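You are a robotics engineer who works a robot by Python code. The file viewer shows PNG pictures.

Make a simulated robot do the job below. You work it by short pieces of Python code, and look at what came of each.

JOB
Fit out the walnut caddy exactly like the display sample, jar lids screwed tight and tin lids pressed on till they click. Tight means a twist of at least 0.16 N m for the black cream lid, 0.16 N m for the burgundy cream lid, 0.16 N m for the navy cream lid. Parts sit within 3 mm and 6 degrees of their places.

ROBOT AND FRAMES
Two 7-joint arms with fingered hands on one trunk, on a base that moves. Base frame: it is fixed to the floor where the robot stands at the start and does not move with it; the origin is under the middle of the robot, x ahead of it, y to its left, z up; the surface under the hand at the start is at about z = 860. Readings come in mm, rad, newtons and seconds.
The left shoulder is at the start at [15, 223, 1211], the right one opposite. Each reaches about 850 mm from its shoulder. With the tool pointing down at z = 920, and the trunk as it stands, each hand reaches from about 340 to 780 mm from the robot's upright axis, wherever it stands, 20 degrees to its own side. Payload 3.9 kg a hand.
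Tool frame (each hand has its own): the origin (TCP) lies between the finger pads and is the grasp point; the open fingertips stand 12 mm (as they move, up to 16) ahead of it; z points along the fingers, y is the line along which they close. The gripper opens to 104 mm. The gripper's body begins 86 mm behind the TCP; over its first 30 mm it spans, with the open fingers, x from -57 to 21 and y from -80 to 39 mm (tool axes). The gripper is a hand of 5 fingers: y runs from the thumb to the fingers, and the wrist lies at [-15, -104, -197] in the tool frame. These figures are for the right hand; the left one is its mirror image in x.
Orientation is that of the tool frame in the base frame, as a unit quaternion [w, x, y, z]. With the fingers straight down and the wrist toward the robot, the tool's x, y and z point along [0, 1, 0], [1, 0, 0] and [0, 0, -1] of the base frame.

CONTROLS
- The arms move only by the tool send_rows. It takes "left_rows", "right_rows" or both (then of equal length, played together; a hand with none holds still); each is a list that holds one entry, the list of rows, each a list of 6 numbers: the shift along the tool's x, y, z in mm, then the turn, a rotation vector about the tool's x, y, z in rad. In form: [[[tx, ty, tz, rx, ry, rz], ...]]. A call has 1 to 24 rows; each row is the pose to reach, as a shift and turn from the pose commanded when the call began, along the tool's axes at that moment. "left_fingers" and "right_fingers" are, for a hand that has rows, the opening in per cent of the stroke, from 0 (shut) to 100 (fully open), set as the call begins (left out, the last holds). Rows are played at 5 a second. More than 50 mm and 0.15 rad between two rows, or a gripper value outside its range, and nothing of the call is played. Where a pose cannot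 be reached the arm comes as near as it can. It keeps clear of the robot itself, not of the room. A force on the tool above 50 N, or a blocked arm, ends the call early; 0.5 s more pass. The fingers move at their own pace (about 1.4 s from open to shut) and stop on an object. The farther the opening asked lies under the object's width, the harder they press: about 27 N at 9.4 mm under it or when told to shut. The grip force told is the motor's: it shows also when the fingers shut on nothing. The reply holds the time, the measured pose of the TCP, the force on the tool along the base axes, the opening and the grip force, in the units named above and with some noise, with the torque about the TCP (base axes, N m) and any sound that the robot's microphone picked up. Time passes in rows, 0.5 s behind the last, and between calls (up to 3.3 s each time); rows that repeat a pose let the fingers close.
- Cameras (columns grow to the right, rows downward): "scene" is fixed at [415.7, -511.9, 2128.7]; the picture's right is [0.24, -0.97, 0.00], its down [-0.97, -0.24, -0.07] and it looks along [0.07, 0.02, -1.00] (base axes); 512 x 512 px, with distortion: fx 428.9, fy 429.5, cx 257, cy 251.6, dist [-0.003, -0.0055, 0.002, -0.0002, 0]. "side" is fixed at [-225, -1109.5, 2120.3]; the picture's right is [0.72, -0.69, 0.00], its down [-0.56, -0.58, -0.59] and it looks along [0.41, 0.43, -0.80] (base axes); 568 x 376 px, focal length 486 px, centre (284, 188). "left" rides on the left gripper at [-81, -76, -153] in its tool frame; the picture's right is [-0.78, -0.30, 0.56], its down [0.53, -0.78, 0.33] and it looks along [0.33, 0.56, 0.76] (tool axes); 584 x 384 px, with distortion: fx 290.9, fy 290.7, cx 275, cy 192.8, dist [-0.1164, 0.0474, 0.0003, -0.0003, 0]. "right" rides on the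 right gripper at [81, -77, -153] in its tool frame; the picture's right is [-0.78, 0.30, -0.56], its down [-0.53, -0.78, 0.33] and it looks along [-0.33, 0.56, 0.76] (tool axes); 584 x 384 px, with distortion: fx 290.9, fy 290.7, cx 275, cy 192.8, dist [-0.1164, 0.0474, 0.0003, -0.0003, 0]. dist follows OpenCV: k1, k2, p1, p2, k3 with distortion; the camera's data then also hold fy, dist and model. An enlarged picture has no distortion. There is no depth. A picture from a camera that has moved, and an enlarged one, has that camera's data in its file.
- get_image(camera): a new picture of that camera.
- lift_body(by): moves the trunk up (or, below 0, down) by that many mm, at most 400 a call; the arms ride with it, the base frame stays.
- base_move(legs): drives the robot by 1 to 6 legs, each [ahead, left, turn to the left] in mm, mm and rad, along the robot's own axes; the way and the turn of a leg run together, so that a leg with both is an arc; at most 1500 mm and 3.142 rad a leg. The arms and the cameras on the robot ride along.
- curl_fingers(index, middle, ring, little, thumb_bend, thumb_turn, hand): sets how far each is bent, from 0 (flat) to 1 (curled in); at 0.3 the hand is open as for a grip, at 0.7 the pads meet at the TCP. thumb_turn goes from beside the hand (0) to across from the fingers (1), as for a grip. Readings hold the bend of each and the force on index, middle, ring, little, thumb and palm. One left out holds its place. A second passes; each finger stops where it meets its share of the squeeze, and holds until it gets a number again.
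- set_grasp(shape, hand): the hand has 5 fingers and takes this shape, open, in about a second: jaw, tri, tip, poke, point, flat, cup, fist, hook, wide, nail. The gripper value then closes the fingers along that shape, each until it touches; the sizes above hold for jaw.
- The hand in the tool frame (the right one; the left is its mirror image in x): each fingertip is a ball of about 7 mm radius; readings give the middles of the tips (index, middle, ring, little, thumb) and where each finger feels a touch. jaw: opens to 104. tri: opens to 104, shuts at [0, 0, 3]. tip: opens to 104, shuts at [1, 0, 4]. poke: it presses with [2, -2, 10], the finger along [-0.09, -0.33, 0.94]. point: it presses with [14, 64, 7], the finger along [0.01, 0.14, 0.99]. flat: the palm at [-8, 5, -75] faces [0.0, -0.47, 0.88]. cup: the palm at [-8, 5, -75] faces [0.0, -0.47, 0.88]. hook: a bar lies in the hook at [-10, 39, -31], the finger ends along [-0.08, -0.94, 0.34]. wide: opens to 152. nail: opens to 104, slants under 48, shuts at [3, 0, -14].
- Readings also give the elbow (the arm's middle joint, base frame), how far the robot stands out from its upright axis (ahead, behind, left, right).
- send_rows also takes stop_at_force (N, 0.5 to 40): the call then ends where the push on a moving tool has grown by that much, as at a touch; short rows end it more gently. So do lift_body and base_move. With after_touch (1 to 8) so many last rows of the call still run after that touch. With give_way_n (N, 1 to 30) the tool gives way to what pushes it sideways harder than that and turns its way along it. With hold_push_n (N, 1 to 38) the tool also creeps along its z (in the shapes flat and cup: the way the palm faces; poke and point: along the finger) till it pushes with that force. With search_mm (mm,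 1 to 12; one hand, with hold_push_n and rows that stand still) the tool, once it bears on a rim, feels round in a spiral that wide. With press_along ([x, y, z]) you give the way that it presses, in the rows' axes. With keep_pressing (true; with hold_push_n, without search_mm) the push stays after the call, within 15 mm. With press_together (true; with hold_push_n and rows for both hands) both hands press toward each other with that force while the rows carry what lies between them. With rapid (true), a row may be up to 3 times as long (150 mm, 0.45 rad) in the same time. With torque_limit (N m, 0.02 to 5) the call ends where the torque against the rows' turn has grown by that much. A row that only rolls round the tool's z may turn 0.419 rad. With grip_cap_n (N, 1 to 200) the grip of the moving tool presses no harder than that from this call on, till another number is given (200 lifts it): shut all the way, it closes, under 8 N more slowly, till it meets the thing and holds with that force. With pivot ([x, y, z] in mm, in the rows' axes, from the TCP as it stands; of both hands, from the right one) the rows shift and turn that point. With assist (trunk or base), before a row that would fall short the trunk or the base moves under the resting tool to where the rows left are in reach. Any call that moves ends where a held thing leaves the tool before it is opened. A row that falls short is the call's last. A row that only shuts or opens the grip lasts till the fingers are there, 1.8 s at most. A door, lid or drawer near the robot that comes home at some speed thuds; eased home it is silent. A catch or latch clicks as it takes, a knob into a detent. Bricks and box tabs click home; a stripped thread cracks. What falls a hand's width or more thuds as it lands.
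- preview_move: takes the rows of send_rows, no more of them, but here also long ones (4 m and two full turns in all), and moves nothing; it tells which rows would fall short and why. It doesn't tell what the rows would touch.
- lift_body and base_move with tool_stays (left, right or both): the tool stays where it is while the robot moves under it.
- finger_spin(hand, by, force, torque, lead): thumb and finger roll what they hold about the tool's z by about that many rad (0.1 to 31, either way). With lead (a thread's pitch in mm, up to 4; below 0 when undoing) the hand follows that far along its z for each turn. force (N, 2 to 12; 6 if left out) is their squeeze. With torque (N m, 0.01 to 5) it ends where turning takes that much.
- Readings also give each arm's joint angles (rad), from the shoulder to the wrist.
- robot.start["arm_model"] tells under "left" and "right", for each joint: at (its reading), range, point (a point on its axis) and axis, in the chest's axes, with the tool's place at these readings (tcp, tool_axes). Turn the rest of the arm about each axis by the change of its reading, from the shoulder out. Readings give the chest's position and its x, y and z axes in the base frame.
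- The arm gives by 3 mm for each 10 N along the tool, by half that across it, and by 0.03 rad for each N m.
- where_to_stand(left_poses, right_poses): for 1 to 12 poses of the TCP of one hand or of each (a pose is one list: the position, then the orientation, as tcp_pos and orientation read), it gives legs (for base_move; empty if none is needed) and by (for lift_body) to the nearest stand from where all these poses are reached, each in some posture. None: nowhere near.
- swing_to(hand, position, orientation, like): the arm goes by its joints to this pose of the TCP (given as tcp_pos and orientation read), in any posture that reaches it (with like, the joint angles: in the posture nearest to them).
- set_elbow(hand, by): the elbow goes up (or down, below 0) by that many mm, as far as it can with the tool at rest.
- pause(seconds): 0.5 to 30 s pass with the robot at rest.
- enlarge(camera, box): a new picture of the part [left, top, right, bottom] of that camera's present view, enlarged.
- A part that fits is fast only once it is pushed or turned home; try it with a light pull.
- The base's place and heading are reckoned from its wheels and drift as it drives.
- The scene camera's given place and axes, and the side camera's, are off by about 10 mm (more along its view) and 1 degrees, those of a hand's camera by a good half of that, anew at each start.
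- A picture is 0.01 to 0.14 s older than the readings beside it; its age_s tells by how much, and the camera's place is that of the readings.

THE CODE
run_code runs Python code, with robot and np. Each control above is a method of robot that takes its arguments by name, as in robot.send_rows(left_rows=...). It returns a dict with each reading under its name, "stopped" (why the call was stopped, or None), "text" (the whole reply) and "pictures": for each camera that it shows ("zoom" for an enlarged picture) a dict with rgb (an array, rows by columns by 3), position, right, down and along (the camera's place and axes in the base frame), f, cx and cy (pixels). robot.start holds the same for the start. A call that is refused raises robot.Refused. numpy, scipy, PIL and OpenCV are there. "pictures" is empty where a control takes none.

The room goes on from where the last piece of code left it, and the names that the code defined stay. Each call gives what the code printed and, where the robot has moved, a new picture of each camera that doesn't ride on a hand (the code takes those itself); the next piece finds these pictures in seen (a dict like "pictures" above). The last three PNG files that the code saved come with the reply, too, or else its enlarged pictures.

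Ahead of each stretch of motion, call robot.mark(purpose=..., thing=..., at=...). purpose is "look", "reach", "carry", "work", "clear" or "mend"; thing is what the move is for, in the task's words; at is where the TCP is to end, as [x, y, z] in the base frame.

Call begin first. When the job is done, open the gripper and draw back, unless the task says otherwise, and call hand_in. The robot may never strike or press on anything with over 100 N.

Request:
begin()

```text
The code runs in /workdir/runs/start0.
time: 0.0
left_tcp_pos: [505.1, -99.6, 1064.2]
left_orientation: [0.0, 0.707, 0.707, 0.001]
left_force: [-0.5, -0.2, -0.1]
left_ft_torque: [-0.01, -0.02, 0.03]
left_gripper_width: 103.5
left_finger_force: 0.1
left_shape: jaw
left_bend: [0.3, 0.3, 0.3, 0.3, 0.3, 0.97]
left_finger forces: [0.0, 0.0, 0.1, 0.0, 0.0, 0.1]
left_fingertips: [[-5.5, 58.2, 2.3], [10.8, 59.1, 4.0], [27.7, 59.8, -0.4], [43.0, 57.2, -19.0], [0.2, -59.4, 2.2]]
left_joint angles: [1.585, 0.026, -1.401, 1.475, -2.231, 1.628, -1.77]
left_elbow: [343.8, 211.4, 1213.6]
right_tcp_pos: [380.4, -468.9, 1096.5]
right_orientation: [0.0, 0.707, 0.708, -0.001]
right_force: [-0.3, -0.1, -0.7]
right_ft_torque: [0.0, -0.01, 0.01]
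right_gripper_width: 103.5
right_finger_force: 0.1
right_shape: jaw
right_bend: [0.3, 0.3, 0.3, 0.3, 0.3, 0.97]
right_finger forces: [0.0, 0.1, 0.0, 0.0, 0.0, 0.1]
right_fingertips: [[4.8, 58.1, 2.9], [-10.7, 59.1, 4.0], [-27.9, 58.9, 0.0], [-43.0, 57.6, -19.0], [-0.6, -59.0, 2.3]]
right_joint angles: [0.157, 1.197, 0.476, 1.991, 1.248, -1.649, 0.229]
right_elbow: [49.2, -530.6, 1102.4]
trunk travel left (down, up): [-325.0, 66.0]
robot x, y, heading: [1.1, -1.9, -0.0]
stands out: [582.0, 352.0, 278.0, 603.0]
chest position: [-23.8, -3.6, 1210.0]
chest axes: [[0.9998, 0.0001, -0.0182], [0.0, 1.0, 0.0025], [0.0182, -0.0025, 0.9998]]
at 0 s; pictures: scene, side
```

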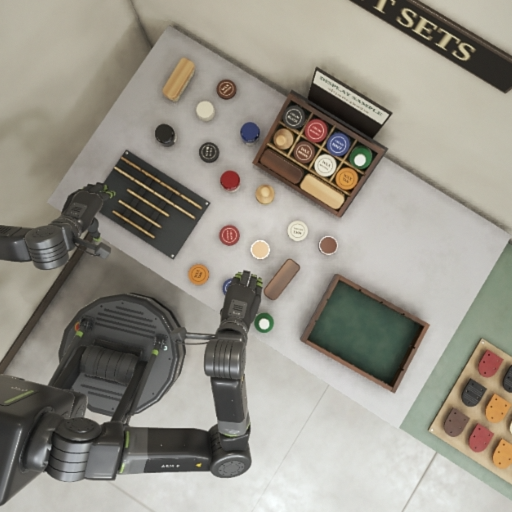

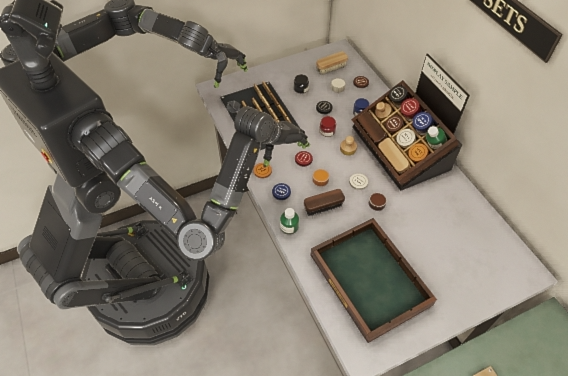

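```python
import numpy as np, cv2
from PIL import Image
print(robot.start.keys())
print(robot.start['text'] if 'text' in robot.start else '')
def save(p,name):
    Image.fromarray(p['rgb']).save(name)
r=robot.enlarge(camera='scene', box=[245,60,405,220]); 
print(r.keys(), r['pictures'].keys(), r['pictures']['zoom']['rgb'].shape, {k:v for k,v in r['pictures']['zoom'].items() if k!='rgb'})
save(r['pictures']['zoom'],'a.png')
r=robot.enlarge(camera='side', box=[345,50,475,195]); save(r['pictures']['zoom'],'b.png')
r=robot.enlarge(camera='scene', box=[85,140,225,280]); save(r['pictures']['zoom'],'c.png')
print(robot.start['arm_model'])
```

```text
dict_keys(['stopped', 'text', 'time', 'left_tcp_pos', 'left_orientation', 'left_force', 'left_ft_torque', 'left_gripper_width', 'left_finger_force', 'left_shape', 'left_bend', 'left_finger forces', 'left_fingertips', 'left_joint angles', 'left_elbow', 'right_tcp_pos', 'right_orientation', 'right_force', 'right_ft_torque', 'right_gripper_width', 'right_finger_force', 'right_shape', 'right_bend', 'right_finger forces', 'right_fingertips', 'right_joint angles', 'right_elbow', 'trunk travel left (down, up)', 'robot x, y, heading', 'stands out', 'chest position', 'chest axes', 'pictures', 'arm_model'])
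time: 0.0
left_tcp_pos: [505.1, -99.6, 1064.2]
left_orientation: [0.0, 0.707, 0.707, 0.001]
left_force: [-0.5, -0.2, -0.1]
left_ft_torque: [-0.01, -0.02, 0.03]
left_gripper_width: 103.5
left_finger_force: 0.1
left_shape: jaw
left_bend: [0.3, 0.3, 0.3, 0.3, 0.3, 0.97]
left_finger forces: [0.0, 0.0, 0.1, 0.0, 0.0, 0.1]
left_fingertips: [[-5.5, 58.2, 2.3], [10.8, 59.1, 4.0], [27.7, 59.8, -0.4], [43.0, 57.2, -19.0], [0.2, -59.4, 2.2]]
left_joint angles: [1.585, 0.026, -1.401, 1.475, -2.231, 1.628, -1.77]
left_elbow: [343.8, 211.4, 1213.6]
right_tcp_pos: [380.4, -468.9, 1096.5]
right_orientation: [0.0, 0.707, 0.708, -0.001]
right_force: [-0.3, -0.1, -0.7]
right_ft_torque: [0.0, -0.01, 0.01]
right_gripper_width: 103.5
right_finger_force: 0.1
right_shape: jaw
right_bend: [0.3, 0.3, 0.3, 0.3, 0.3, 0.97]
right_finger forces: [0.0, 0.1, 0.0, 0.0, 0.0, 0.1]
right_fingertips: [[4.8, 58.1, 2.9], [-10.7, 59.1, 4.0], [-27.9, 58.9, 0.0], [-43.0, 57.6, -19.0], [-0.6, -59.0, 2.3]]
right_joint angles: [0.157, 1.197, 0.476, 1.991, 1.248, -1.649, 0.229]
right_elbow: [49.2, -530.6, 1102.4]
trunk travel left (down, up): [-325.0, 66.0]
robot x, y, heading: [1.1, -1.9, -0.0]
stands out: [582.0, 352.0, 278.0, 603.0]
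chest position: [-23.8, -3.6, 1210.0]
chest axes: [[0.9998, 0.0001, -0.0182], [0.0, 1.0, 0.0025], [0.0182, -0.0025, 0.9998]]
dict_keys(['stopped', 'text', '3.19 times; it has an f, cx and cy of its own', 'pictures']) dict_keys(['zoom']) (512, 512, 3) {'position': array([ 415.7, -511.9, 2128.7]), 'right': array([ 0.2363, -0.9717,  0.    ]), 'down': array([-0.9691, -0.2357, -0.0723]), 'along': array([ 0.0703,  0.0171, -0.9974]), 'f': 1366.4, 'cx': 38.5, 'cy': 612.5, 'age_s': 0.102}
{'left': {'at': [1.58511, 0.02653, -1.40185, 1.47411, -2.2314, 1.62892, -1.77011], 'range': [[-1.15192, 2.96706], [-0.40143, 2.56563], [-2.56563, 2.56563], [0.03491, 2.51327], [-2.86234, 2.86234], [-2.00713, 2.00713], [-3.00197, 3.00197]], 'point': [[39.0, 156.6, 0.2], [39.0, 226.1, 0.0], [137.2, 228.7, 1.5], [366.9, 215.1, 8.4], [398.4, 122.9, 25.0], [423.0, -78.2, 60.3], [456.9, -78.4, 17.0]], 'axis': [[0.0, -1.0, 0.0025], [-0.0151, 0.0025, 0.9999], [-0.9995, -0.0265, -0.0151], [0.0194, -0.1706, -0.9852], [-0.1199, 0.9778, -0.1717], [0.7719, 0.2005, 0.6033], [-0.6163, 0.0032, 0.7875]], 'slides': [False, False, False, False, False, False, False], 'tcp': [531.1, -94.0, -135.0], 'tool_axes': [[0.0, 1.0, -0.0041], [0.9998, 0.0001, 0.0183], [0.0183, -0.0041, -0.9998]]}, 'right': {'at': [0.15656, 1.19782, 0.47595, 1.99055, 1.24843, -1.64846, 0.22881], 'range': [[-1.15192, 2.96706], [-0.40143, 2.56563], [-2.56563, 2.56563], [0.03491, 2.51327], [-2.86234, 2.86234], [-2.00713, 2.00713], [-3.00197, 3.00197]], 'point': [[39.0, -150.5, 1.0], [39.0, -220.0, 1.2], [44.6, -311.6, -34.0], [73.9, -528.7, -104.8], [151.0, -524.9, -43.0], [298.5, -477.9, 92.3], [332.3, -478.1, 49.0]], 'axis': [[0.0, -1.0, 0.0025], [-0.9876, -0.0003, -0.1567], [0.0571, -0.9321, -0.3576], [-0.5823, -0.322, 0.7465], [0.7173, 0.2287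, 0.6582], [0.1784, -0.9734, 0.1438], [0.6158, -0.0035, -0.7879]], 'slides': [False, False, False, False, False, False, False], 'tcp': [406.4, -463.8, -103.1], 'tool_axes': [[0.0003, 1.0, -0.0042], [0.9998, -0.0002, 0.0177], [0.0177, -0.0042, -0.9998]]}}
at 0 s; pictures: a.png, b.png, c.png
```

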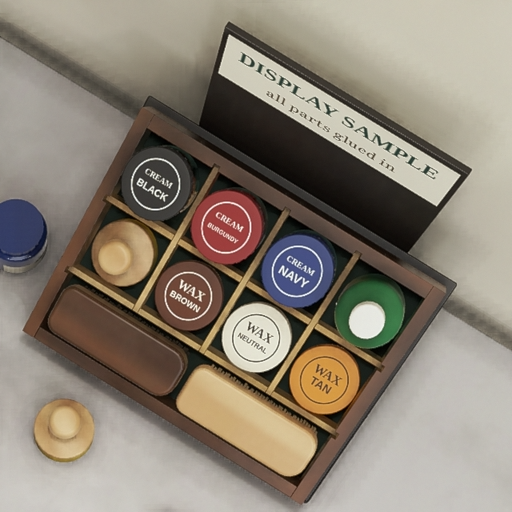

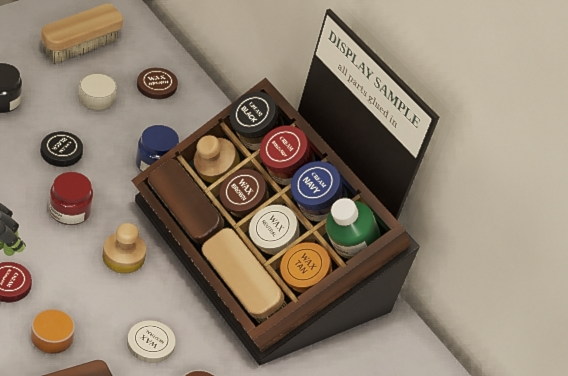

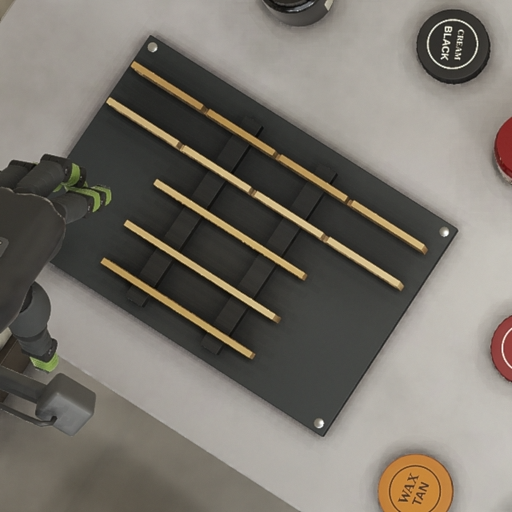

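```python
def zoom(cam,box,name=None):
    r=robot.enlarge(camera=cam, box=box); p=r['pictures']['zoom']
    if name: save(p,name)
    return p
Z={}
Z['caddy_s']=zoom('scene',[295,265,435,405],'a.png')
Z['caddy_d']=zoom('side',[300,210,450,350],'b.png')
Z['rack_d']=zoom('side',[210,65,310,135],'c.png')
```

```text
at 0 s; pictures: a.png, b.png, c.png
```

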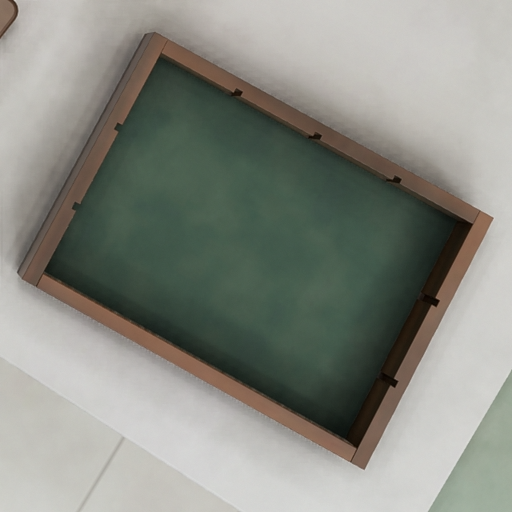

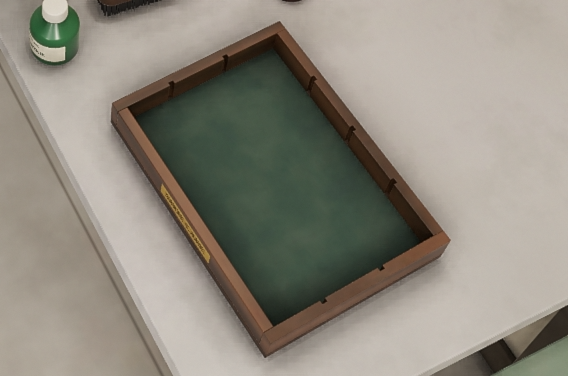

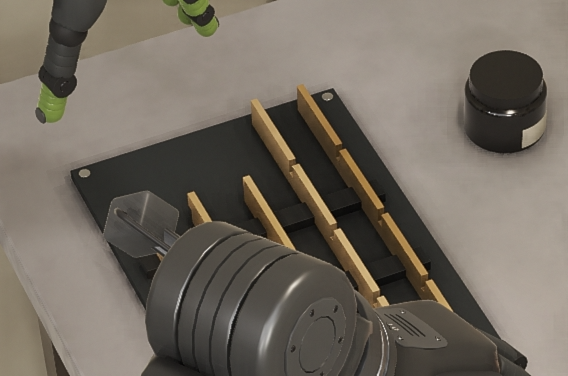

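```python
Z['p1_s']=zoom('scene',[145,50,285,210],'a.png')
Z['p2_s']=zoom('scene',[180,200,350,345],'b.png')
Z['p1_d']=zoom('side',[280,45,400,165],'c.png')
```

```text
at 0 s; pictures: a.png, b.png, c.png
```

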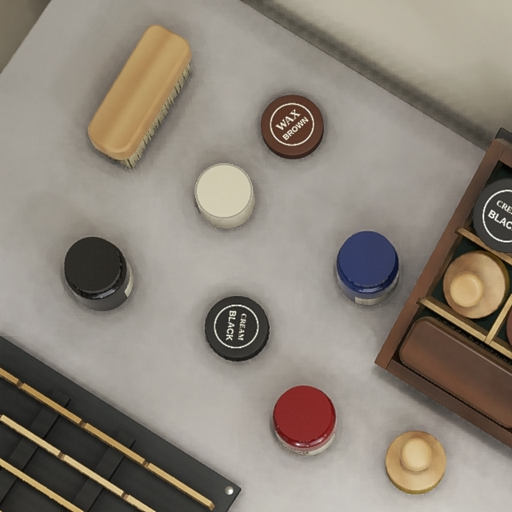

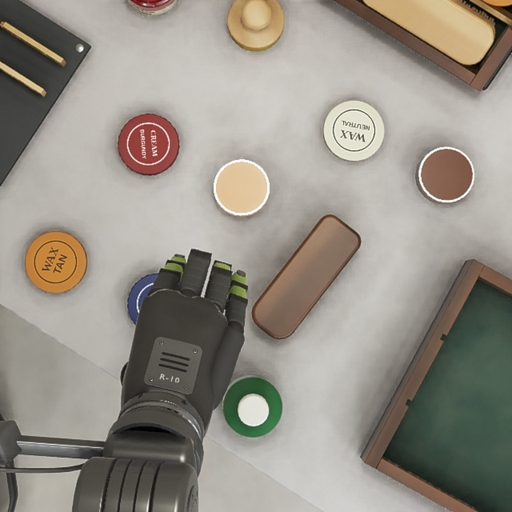

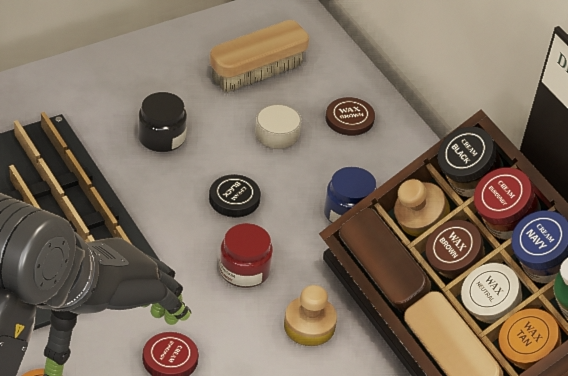

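```python
Z['p2_d']=zoom('side',[250,140,400,240],'a.png')
Z['samp_d1']=zoom('side',[350,80,430,140],'b.png')
Z['samp_d2']=zoom('side',[375,115,465,190],'c.png')
```

```text
at 0 s; pictures: a.png, b.png, c.png
```

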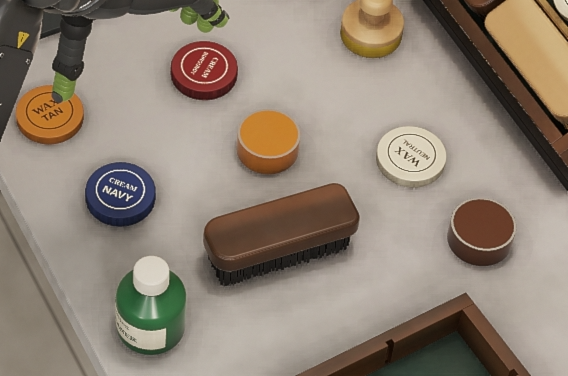

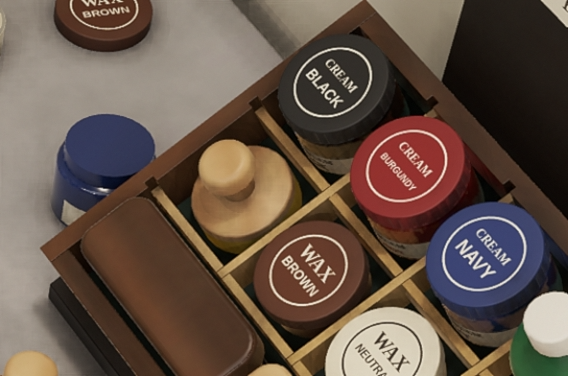

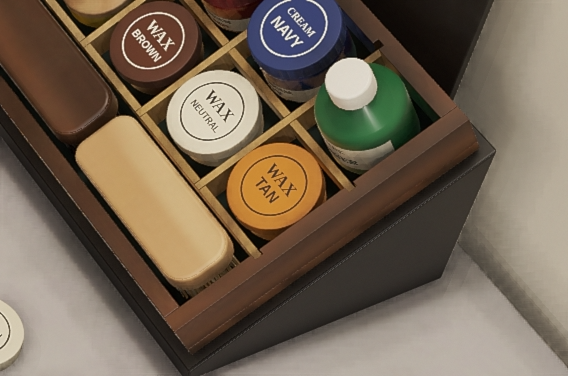

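```python
from scipy.spatial.transform import Rotation as Rot
from scipy.optimize import least_squares
H0={}
for c,n in (('left','a.png'),('right','b.png')):
    r=robot.get_image(camera=c); p=r['pictures'][c]; H0[c]=p
    print({k:v for k,v in p.items() if k!='rgb'})
    Image.fromarray(p['rgb']).resize((1168,768),Image.LANCZOS).save(n)
S0=robot.start['pictures']
for c in S0: print(c,{k:v for k,v in S0[c].items() if k!='rgb'})
def camR(p): return np.array([p['right'],p['down'],p['along']],float)
def Kd(p):
    K=np.array([[p['f'],0,p['cx']],[0,p.get('fy',p['f']),p['cy']],[0,0,1.]]); d=np.array(p.get('dist',[0]*5),float); return K,d
def ray(p,uv):
    K,d=Kd(p); n=cv2.undistortPoints(np.array(uv,float).reshape(-1,1,2),K,d).reshape(-1,2)
    v=np.c_[n,np.ones(len(n))]@camR(p); return v/np.linalg.norm(v,axis=1)[:,None]
def onz(p,uv,z):
    v=ray(p,uv); o=np.array(p['position'],float); t=(z-o[2])/v[:,2]; return o+v*t[:,None]
def proj(p,X):
    K,d=Kd(p); X=np.atleast_2d(np.array(X,float)); Y=(X-p['position'])@camR(p).T
    return cv2.projectPoints(Y,np.zeros(3),np.zeros(3),K,d)[0].reshape(-1,2)
s=S0['scene']
for n,uv,z in [('tableFL',(48,203),860),('tableFR',(400,427),860),('tableBL',(171,26),860),('tableBR',(511,236),860),('caddy',(366,333),890),('rack',(155,205),890),('brushL',(179,78),890),('brownlid',(226,89),870),('neutral tin',(205,110),880),('blackjar',(164,133),900),('blacklid',(209,152),870),('navyjar',(250,131),900),('redjar',(230,180),900),('dauber',(265,192),890),('redlid',(230,235),870),('tantin',(260,249),880),('neutrallid',(297,230),870),('browntin',(328,245),880),('tanlid',(199,274),870),('brushD',(282,279),890),('bottle',(264,324),920),('sample',(318,155),920)]:
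    print(n,onz(s,[uv],z).round(0))
```

```text
{'position': array([ 428.9, -180.2, 1217.3]), 'right': array([-0.2952, -0.7757, -0.5578]), 'down': array([-0.7775,  0.5344, -0.3315]), 'along': array([ 0.5553,  0.3359, -0.7608]), 'f': 290.9, 'cx': 275.0, 'cy': 192.8, 'fy': 290.7, 'dist': array([-0.1164,  0.0474,  0.0003, -0.0003,  0.    ]), 'model': 'radial', 'age_s': 0.079}
{'position': array([ 305.7, -386.7, 1250.5]), 'right': array([ 0.2967, -0.7762,  0.5563]), 'down': array([-0.7773, -0.5347, -0.3315]), 'along': array([ 0.5548, -0.3341, -0.762 ]), 'f': 290.9, 'cx': 275.0, 'cy': 192.8, 'fy': 290.7, 'dist': array([-0.1164,  0.0474,  0.0003, -0.0003,  0.    ]), 'model': 'radial', 'age_s': 0.081}
scene {'position': array([ 415.7, -511.9, 2128.7]), 'right': array([ 0.2363, -0.9717,  0.    ]), 'down': array([-0.9691, -0.2357, -0.0723]), 'along': array([ 0.0703,  0.0171, -0.9974]), 'f': 428.9, 'cx': 257.0, 'cy': 251.6, 'fy': 429.5, 'dist': array([-0.003 , -0.0055,  0.002 , -0.0002,  0.    ]), 'model': 'radial', 'age_s': 0.102}
right {'position': array([ 305.7, -386.7, 1250.5]), 'right': array([ 0.2967, -0.7762,  0.5563]), 'down': array([-0.7773, -0.5347, -0.3315]), 'along': array([ 0.5548, -0.3341, -0.762 ]), 'f': 290.9, 'cx': 275.0, 'cy': 192.8, 'fy': 290.7, 'dist': array([-0.1164,  0.0474,  0.0003, -0.0003,  0.    ]), 'model': 'radial', 'age_s': 0.081}
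left {'position': array([ 428.9, -180.2, 1217.3]), 'right': array([-0.2952, -0.7757, -0.5578]), 'down': array([-0.7775,  0.5344, -0.3315]), 'along': array([ 0.5553,  0.3359, -0.7608]), 'f': 290.9, 'cx': 275.0, 'cy': 192.8, 'fy': 290.7, 'dist': array([-0.1164,  0.0474,  0.0003, -0.0003,  0.    ]), 'model': 'radial', 'age_s': 0.079}
side {'position': array([ -225. , -1109.5,  2120.3]), 'right': array([ 0.7202, -0.6938,  0.    ]), 'down': array([-0.558 , -0.5793, -0.5942]), 'along': array([ 0.4122,  0.4279, -0.8043]), 'f': 485.9, 'cx': 284.0, 'cy': 188.0, 'age_s': 0.085}
tableFL [[499. 153. 860.]]
tableFR [[  112. -1010.   860.]]
tableBL [[1122.  -66.  860.]]
tableBR [[  730. -1215.   860.]]
caddy [[ 351. -848.  890.]]
rack [[ 565. -169.  890.]]
brushL [[ 953. -141.  890.]]
brownlid [[ 962. -282.  870.]]
neutral tin [[ 880. -239.  880.]]
blackjar [[ 777. -143.  900.]]
blacklid [[ 761. -280.  870.]]
navyjar [[ 842. -387.  900.]]
redjar [[ 686. -365.  900.]]
dauber [[ 678. -472.  890.]]
redlid [[ 533. -401.  870.]]
tantin [[ 513. -497.  880.]]
neutrallid [[ 594. -590.  870.]]
browntin [[ 572. -688.  880.]]
tanlid [[ 400. -341.  870.]]
brushD [[ 443. -579.  890.]]
bottle [[ 309. -558.  920.]]
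sample [[ 813. -596.  920.]]
at 0 s; pictures: a.png, b.png
```

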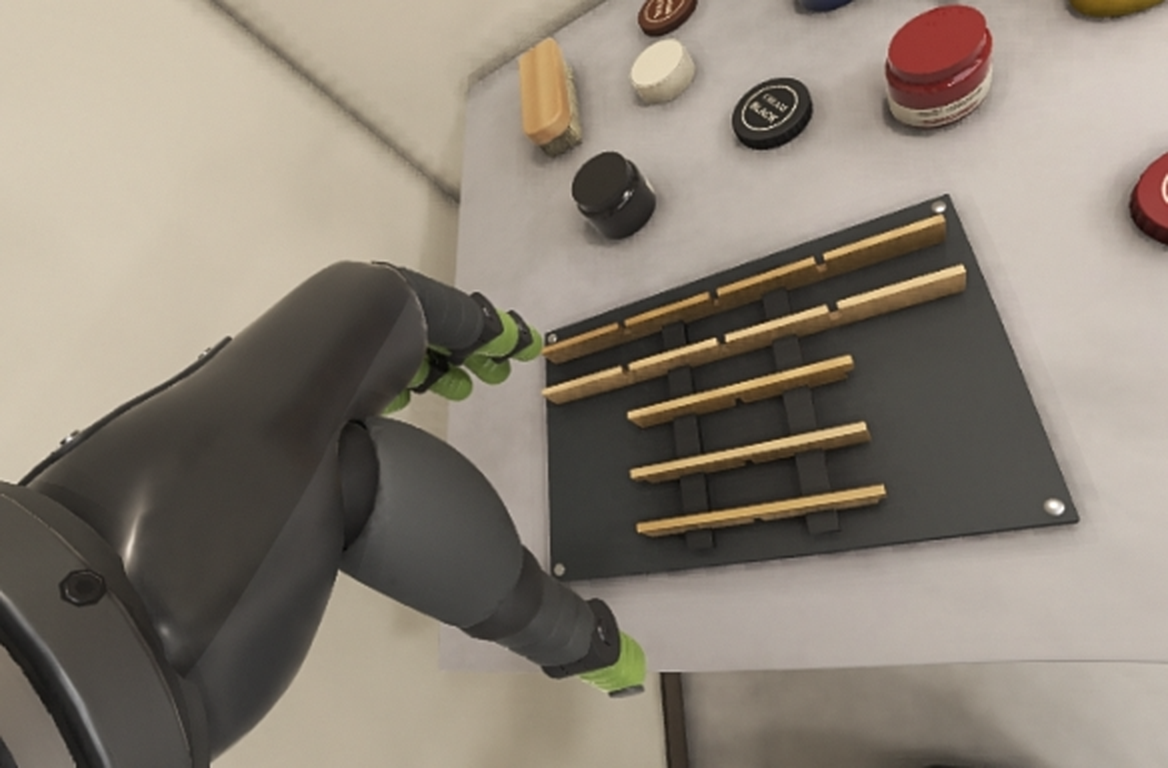

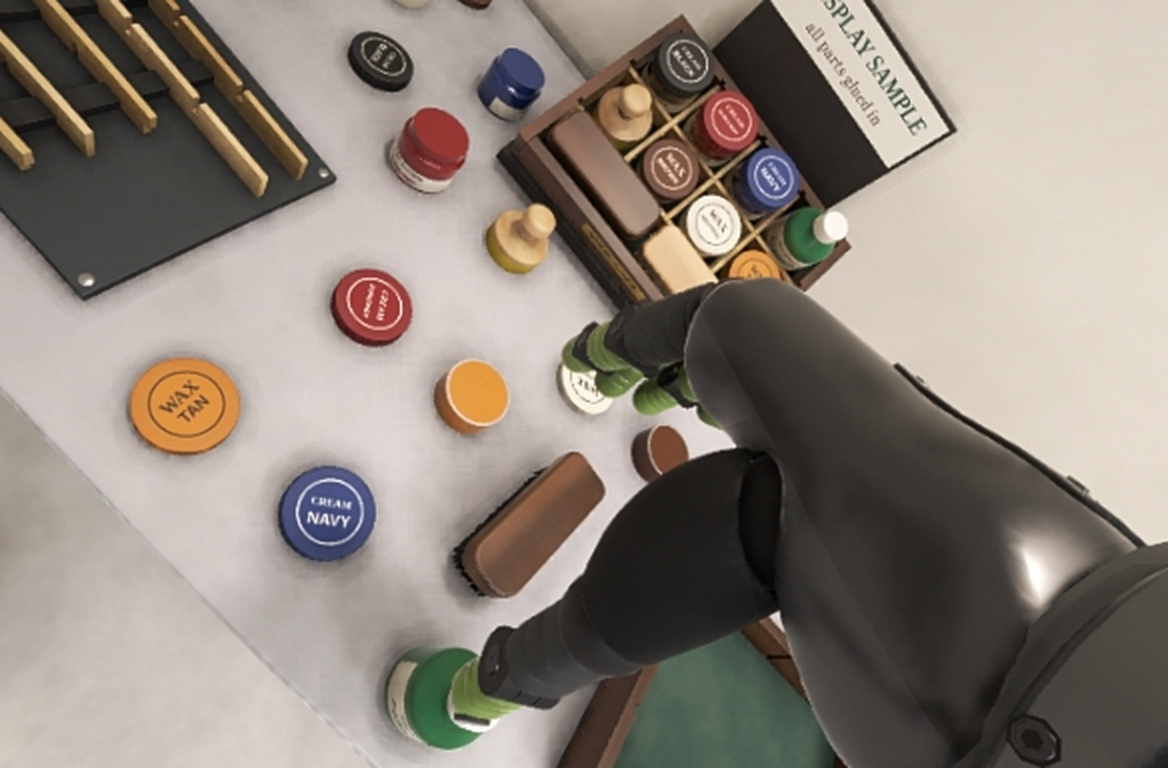

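```python
Z['rack_l1']=zoom('left',[260,90,500,280],'a.png')
Z['rack_l2']=zoom('left',[305,165,455,280],'b.png')
Z['samp_r']=zoom('right',[240,0,440,160],'c.png')
```

```text
at 0 s; pictures: a.png, b.png, c.png
```

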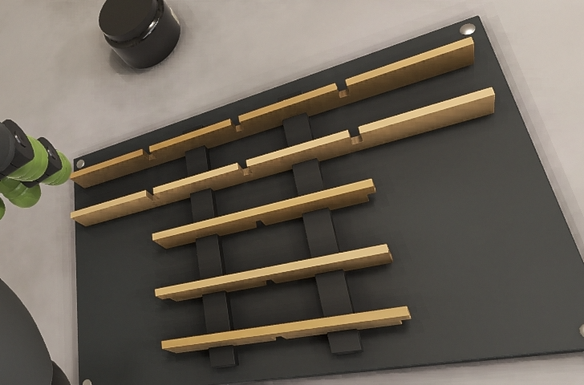

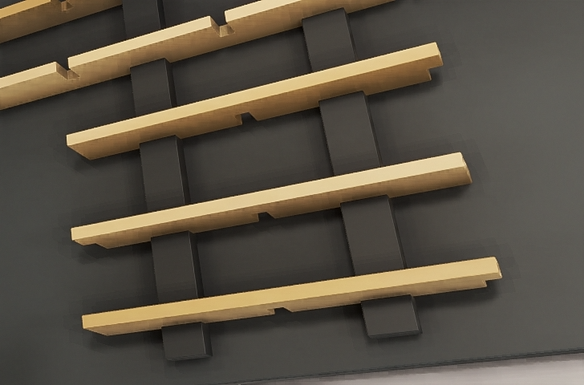

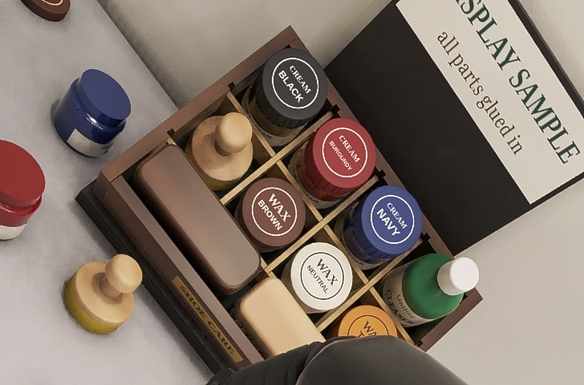

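```python
Z['rack_l3']=zoom('left',[305,195,385,275],'a.png')
Z['rack_l4']=zoom('left',[370,170,455,270],'b.png')
Z['rack_r1']=zoom('right',[0,0,175,115],'c.png')
```

```text
at 0 s; pictures: a.png, b.png, c.png
```

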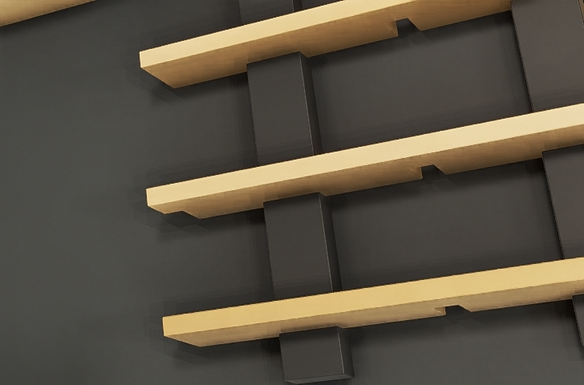

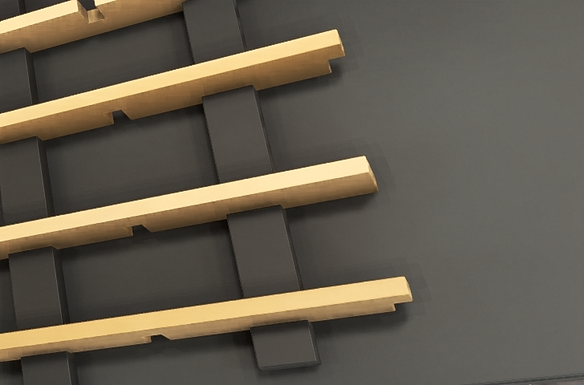

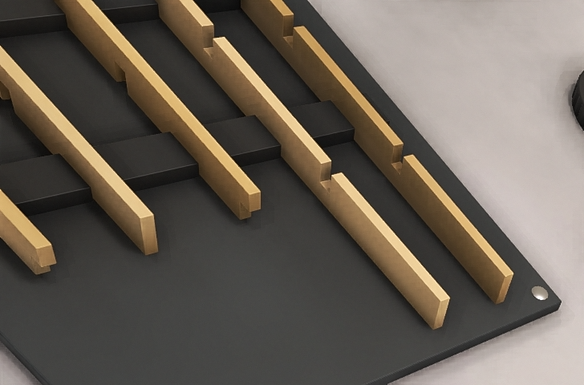

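```python
import time, pickle
SZ={'scene':(512,512),'side':(568,376),'left':(584,384),'right':(584,384)}
def mosaic(cam,box=None,k=5):
    W,H=SZ[cam]
    if box is None: box=[0,0,W,H]
    tw,th=int(W/k),int(H/k)
    nx=max(1,int(np.ceil((box[2]-box[0]-6)/(tw-6)))); ny=max(1,int(np.ceil((box[3]-box[1]-6)/(th-6))))
    tiles=[]
    for y in np.linspace(box[1],max(box[1],box[3]-th),ny):
        for x in np.linspace(box[0],max(box[0],box[2]-tw),nx):
            x=int(min(max(x,0),W-tw)); y=int(min(max(y,0),H-th))
            tiles.append(zoom(cam,[x,y,x+tw,y+th]))
    f=float(np.mean([t['f'] for t in tiles]))
    xs=[(-t['cx']/t['f']*f,(t['rgb'].shape[1]-t['cx'])/t['f']*f) for t in tiles]; ys=[(-t['cy']/t['f']*f,(t['rgb'].shape[0]-t['cy'])/t['f']*f) for t in tiles]
    x0=np.floor(min(a for a,b in xs)); x1=max(b for a,b in xs); y0=np.floor(min(a for a,b in ys)); y1=max(b for a,b in ys)
    w,h=int(x1-x0),int(y1-y0)
    acc=np.zeros((h,w,3),np.float32); wt=np.zeros((h,w),np.float32)
    for t in tiles:
        s_=f/t['f']; M=np.array([[s_,0,-x0-t['cx']*s_],[0,s_,-y0-t['cy']*s_]])
        hh,ww=t['rgb'].shape[:2]
        m=np.minimum.outer(np.minimum(np.arange(hh),np.arange(hh)[::-1]),np.minimum(np.arange(ww),np.arange(ww)[::-1])).clip(0,20).astype(np.float32)
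        mm=cv2.warpAffine(m,M,(w,h)); acc+=cv2.warpAffine(t['rgb'].astype(np.float32),M,(w,h),flags=cv2.INTER_CUBIC,borderMode=cv2.BORDER_REPLICATE)*mm[...,None]; wt+=mm
    out=(acc/np.maximum(wt,1e-6)[...,None]).clip(0,255).astype(np.uint8)
    t=tiles[0]
    return dict(rgb=out,position=np.array(t['position']),right=t['right'],down=t['down'],along=t['along'],f=f,cx=-x0,cy=-y0,cam=cam,tiles=[(t['f'],t['cx'],t['cy'],t['position']) for t in tiles])
t0=time.time()
M0={}
M0['scene']=mosaic('scene',[40,20,512,430],5); print(time.time()-t0, M0['scene']['rgb'].shape, M0['scene']['tiles'][:3])
M0['side']=mosaic('side',[195,35,560,376],5); print(time.time()-t0, M0['side']['rgb'].shape)
M0['left']=mosaic('left',[215,0,584,345],4); print(time.time()-t0, M0['left']['rgb'].shape, M0['left']['tiles'][:5])
M0['right']=mosaic('right',[0,0,480,384],4); print(time.time()-t0, M0['right']['rgb'].shape)
pickle.dump(M0,open('M0.pkl','wb'))
save(M0['scene'],'a.png'); save(M0['left'],'b.png'); save(M0['right'],'c.png')
```

```text
28.544461250305176 (2058, 2374, 3) [(2128.6, 1082.9, 1156.1, array([ 415.7, -511.9, 2128.7])), (2135.4, 625.7, 1157.8, array([ 415.7, -511.9, 2128.7])), (2138.8, 160.7, 1158.9, array([ 415.7, -511.9, 2128.7]))]
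42.23557758331299 (1710, 1831, 3)
50.19353151321411 (1372, 1469, 3) [(1061.1, 241.2, 743.1, array([ 428.9, -180.2, 1217.3])), (1025.3, -173.4, 731.9, array([ 428.9, -180.2, 1217.3])), (1049.4, -615.8, 750.6, array([ 428.9, -180.2, 1217.3])), (1131.5, 239.3, 438.9, array([ 428.9, -180.2, 1217.3])), (1075.2, -189.2, 433.6, array([ 428.9, -180.2, 1217.3]))]
67.02131867408752 (1519, 1908, 3)
at 0 s; pictures: b.png, c.png
```

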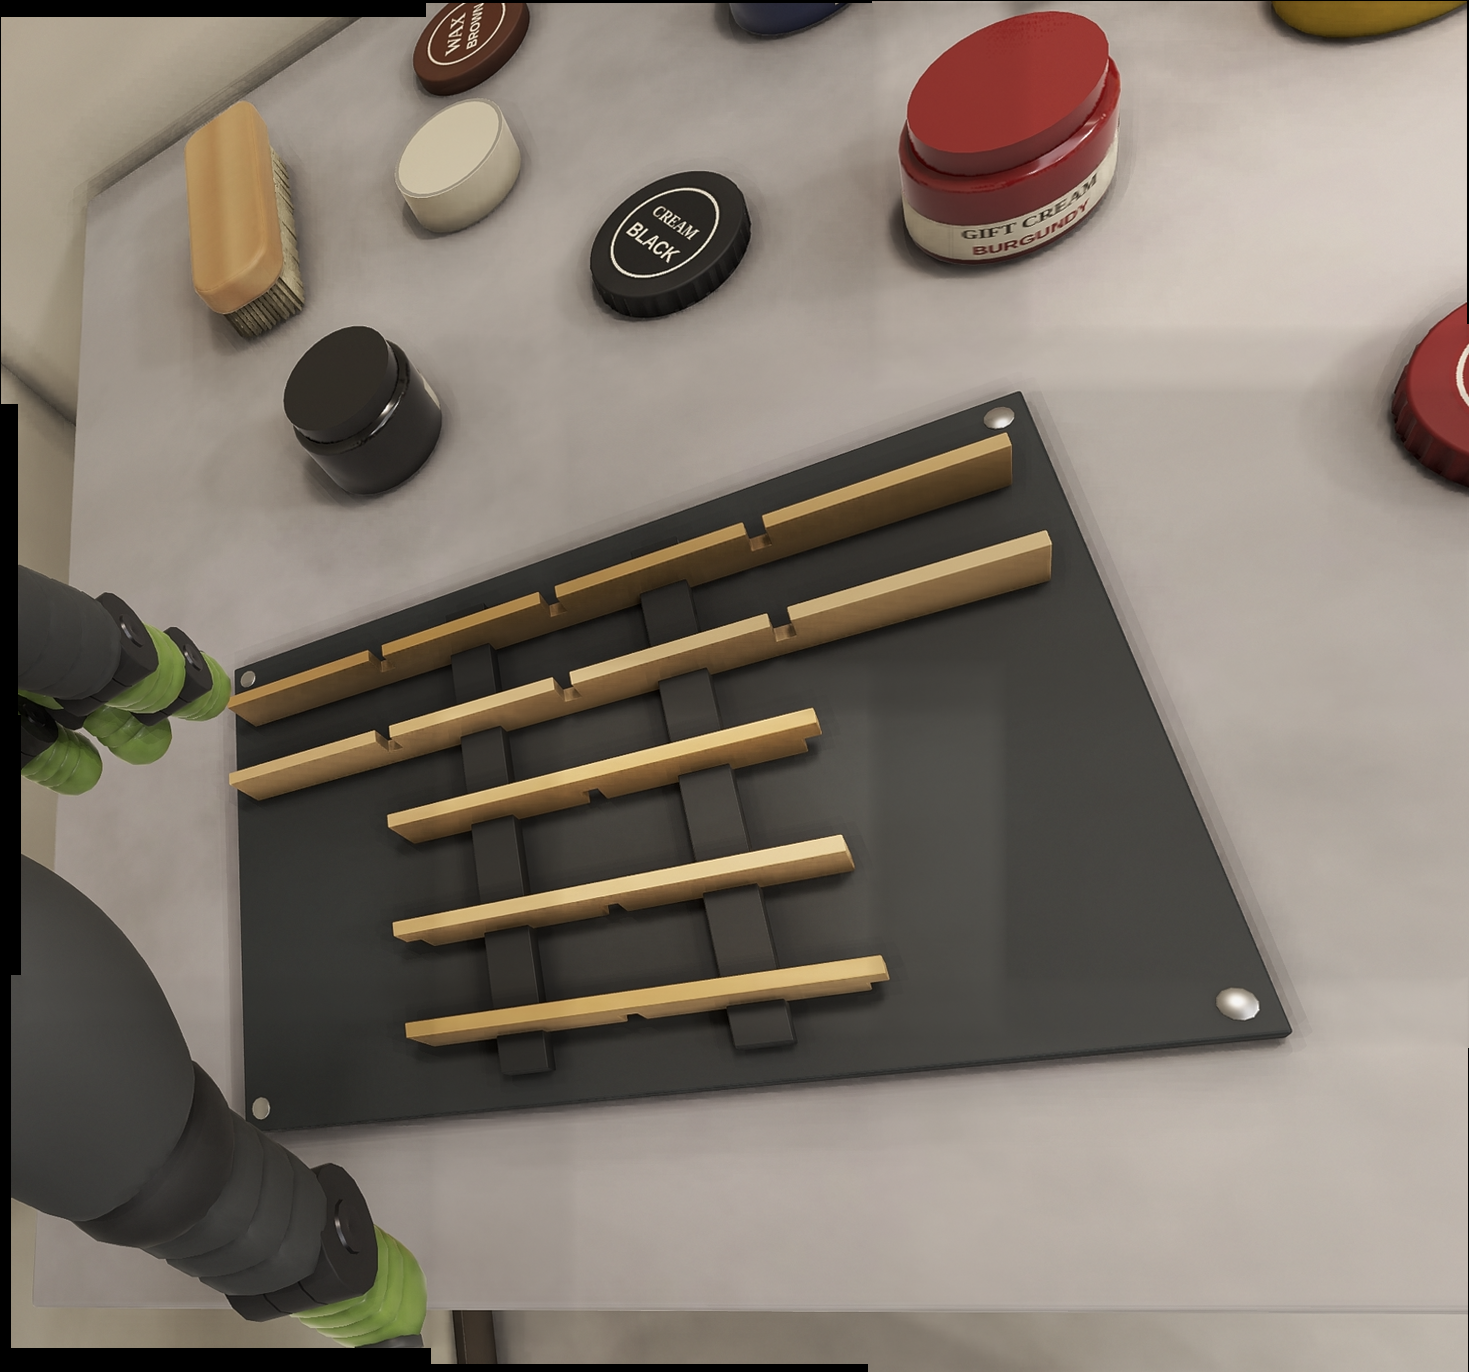

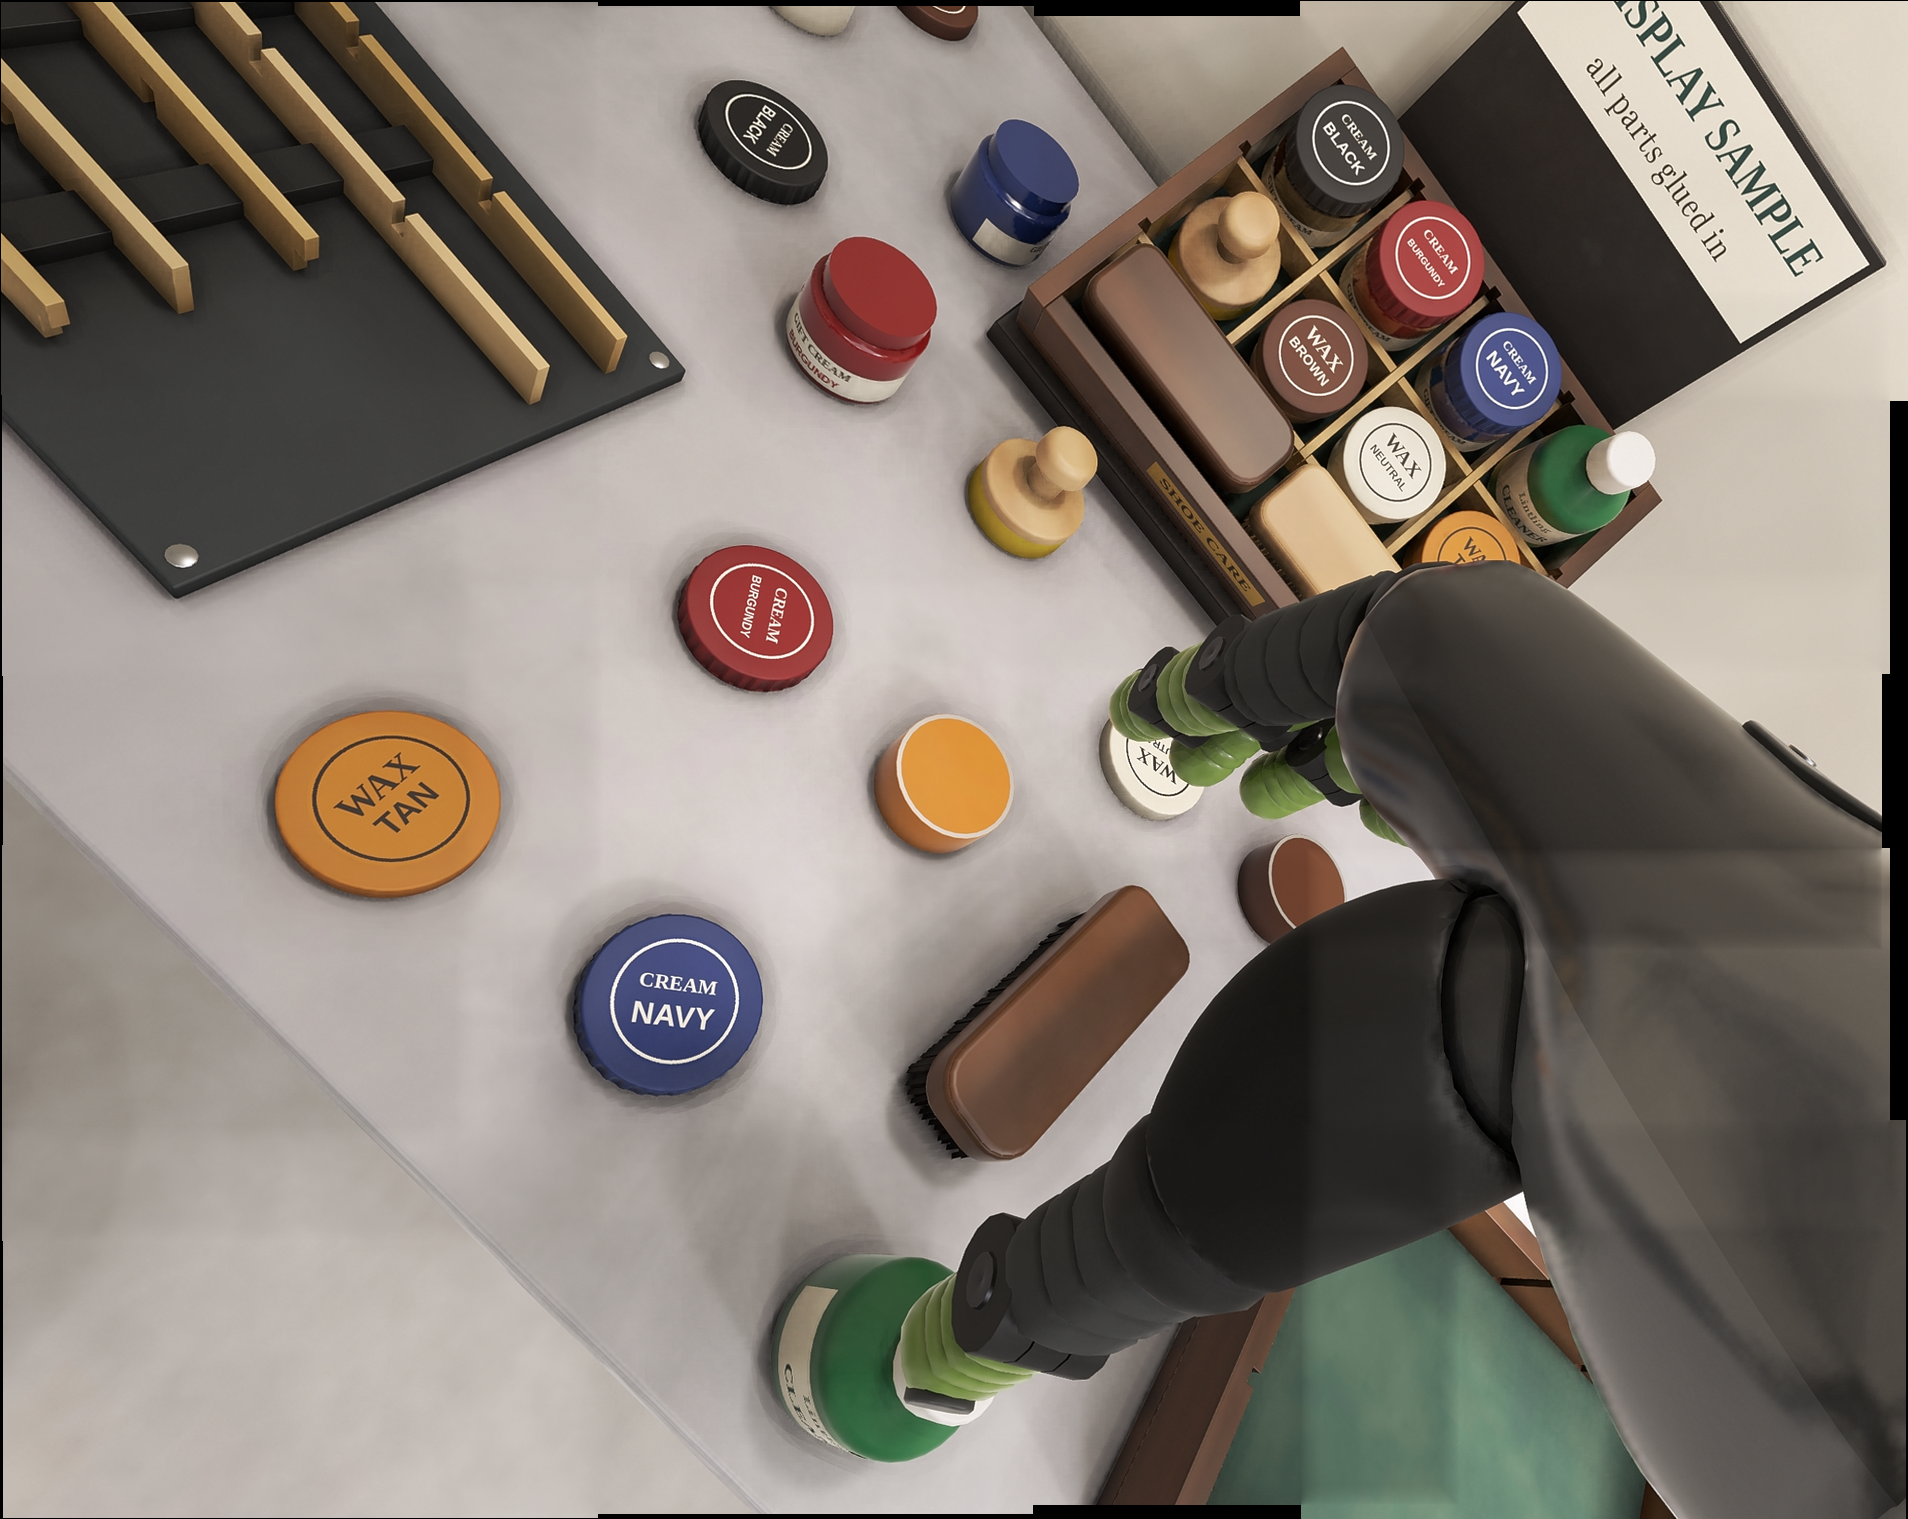

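```python
def crop(p,box,s=1):
    q=dict(p); im=p['rgb'][box[1]:box[3],box[0]:box[2]]
    if s!=1: im=cv2.resize(im,None,fx=s,fy=s,interpolation=cv2.INTER_CUBIC)
    q['rgb']=im; q['f']=p['f']*s; q['cx']=(p['cx']-box[0]+.5)*s-.5; q['cy']=(p['cy']-box[1]+.5)*s-.5
    return q
save(crop(M0['scene'],[0,0,1400,1400]),'a.png')
save(crop(M0['scene'],[700,200,2100,1900]),'b.png')
save(M0['side'],'c.png')
```

```text
at 0 s; pictures: a.png, b.png, c.png
```

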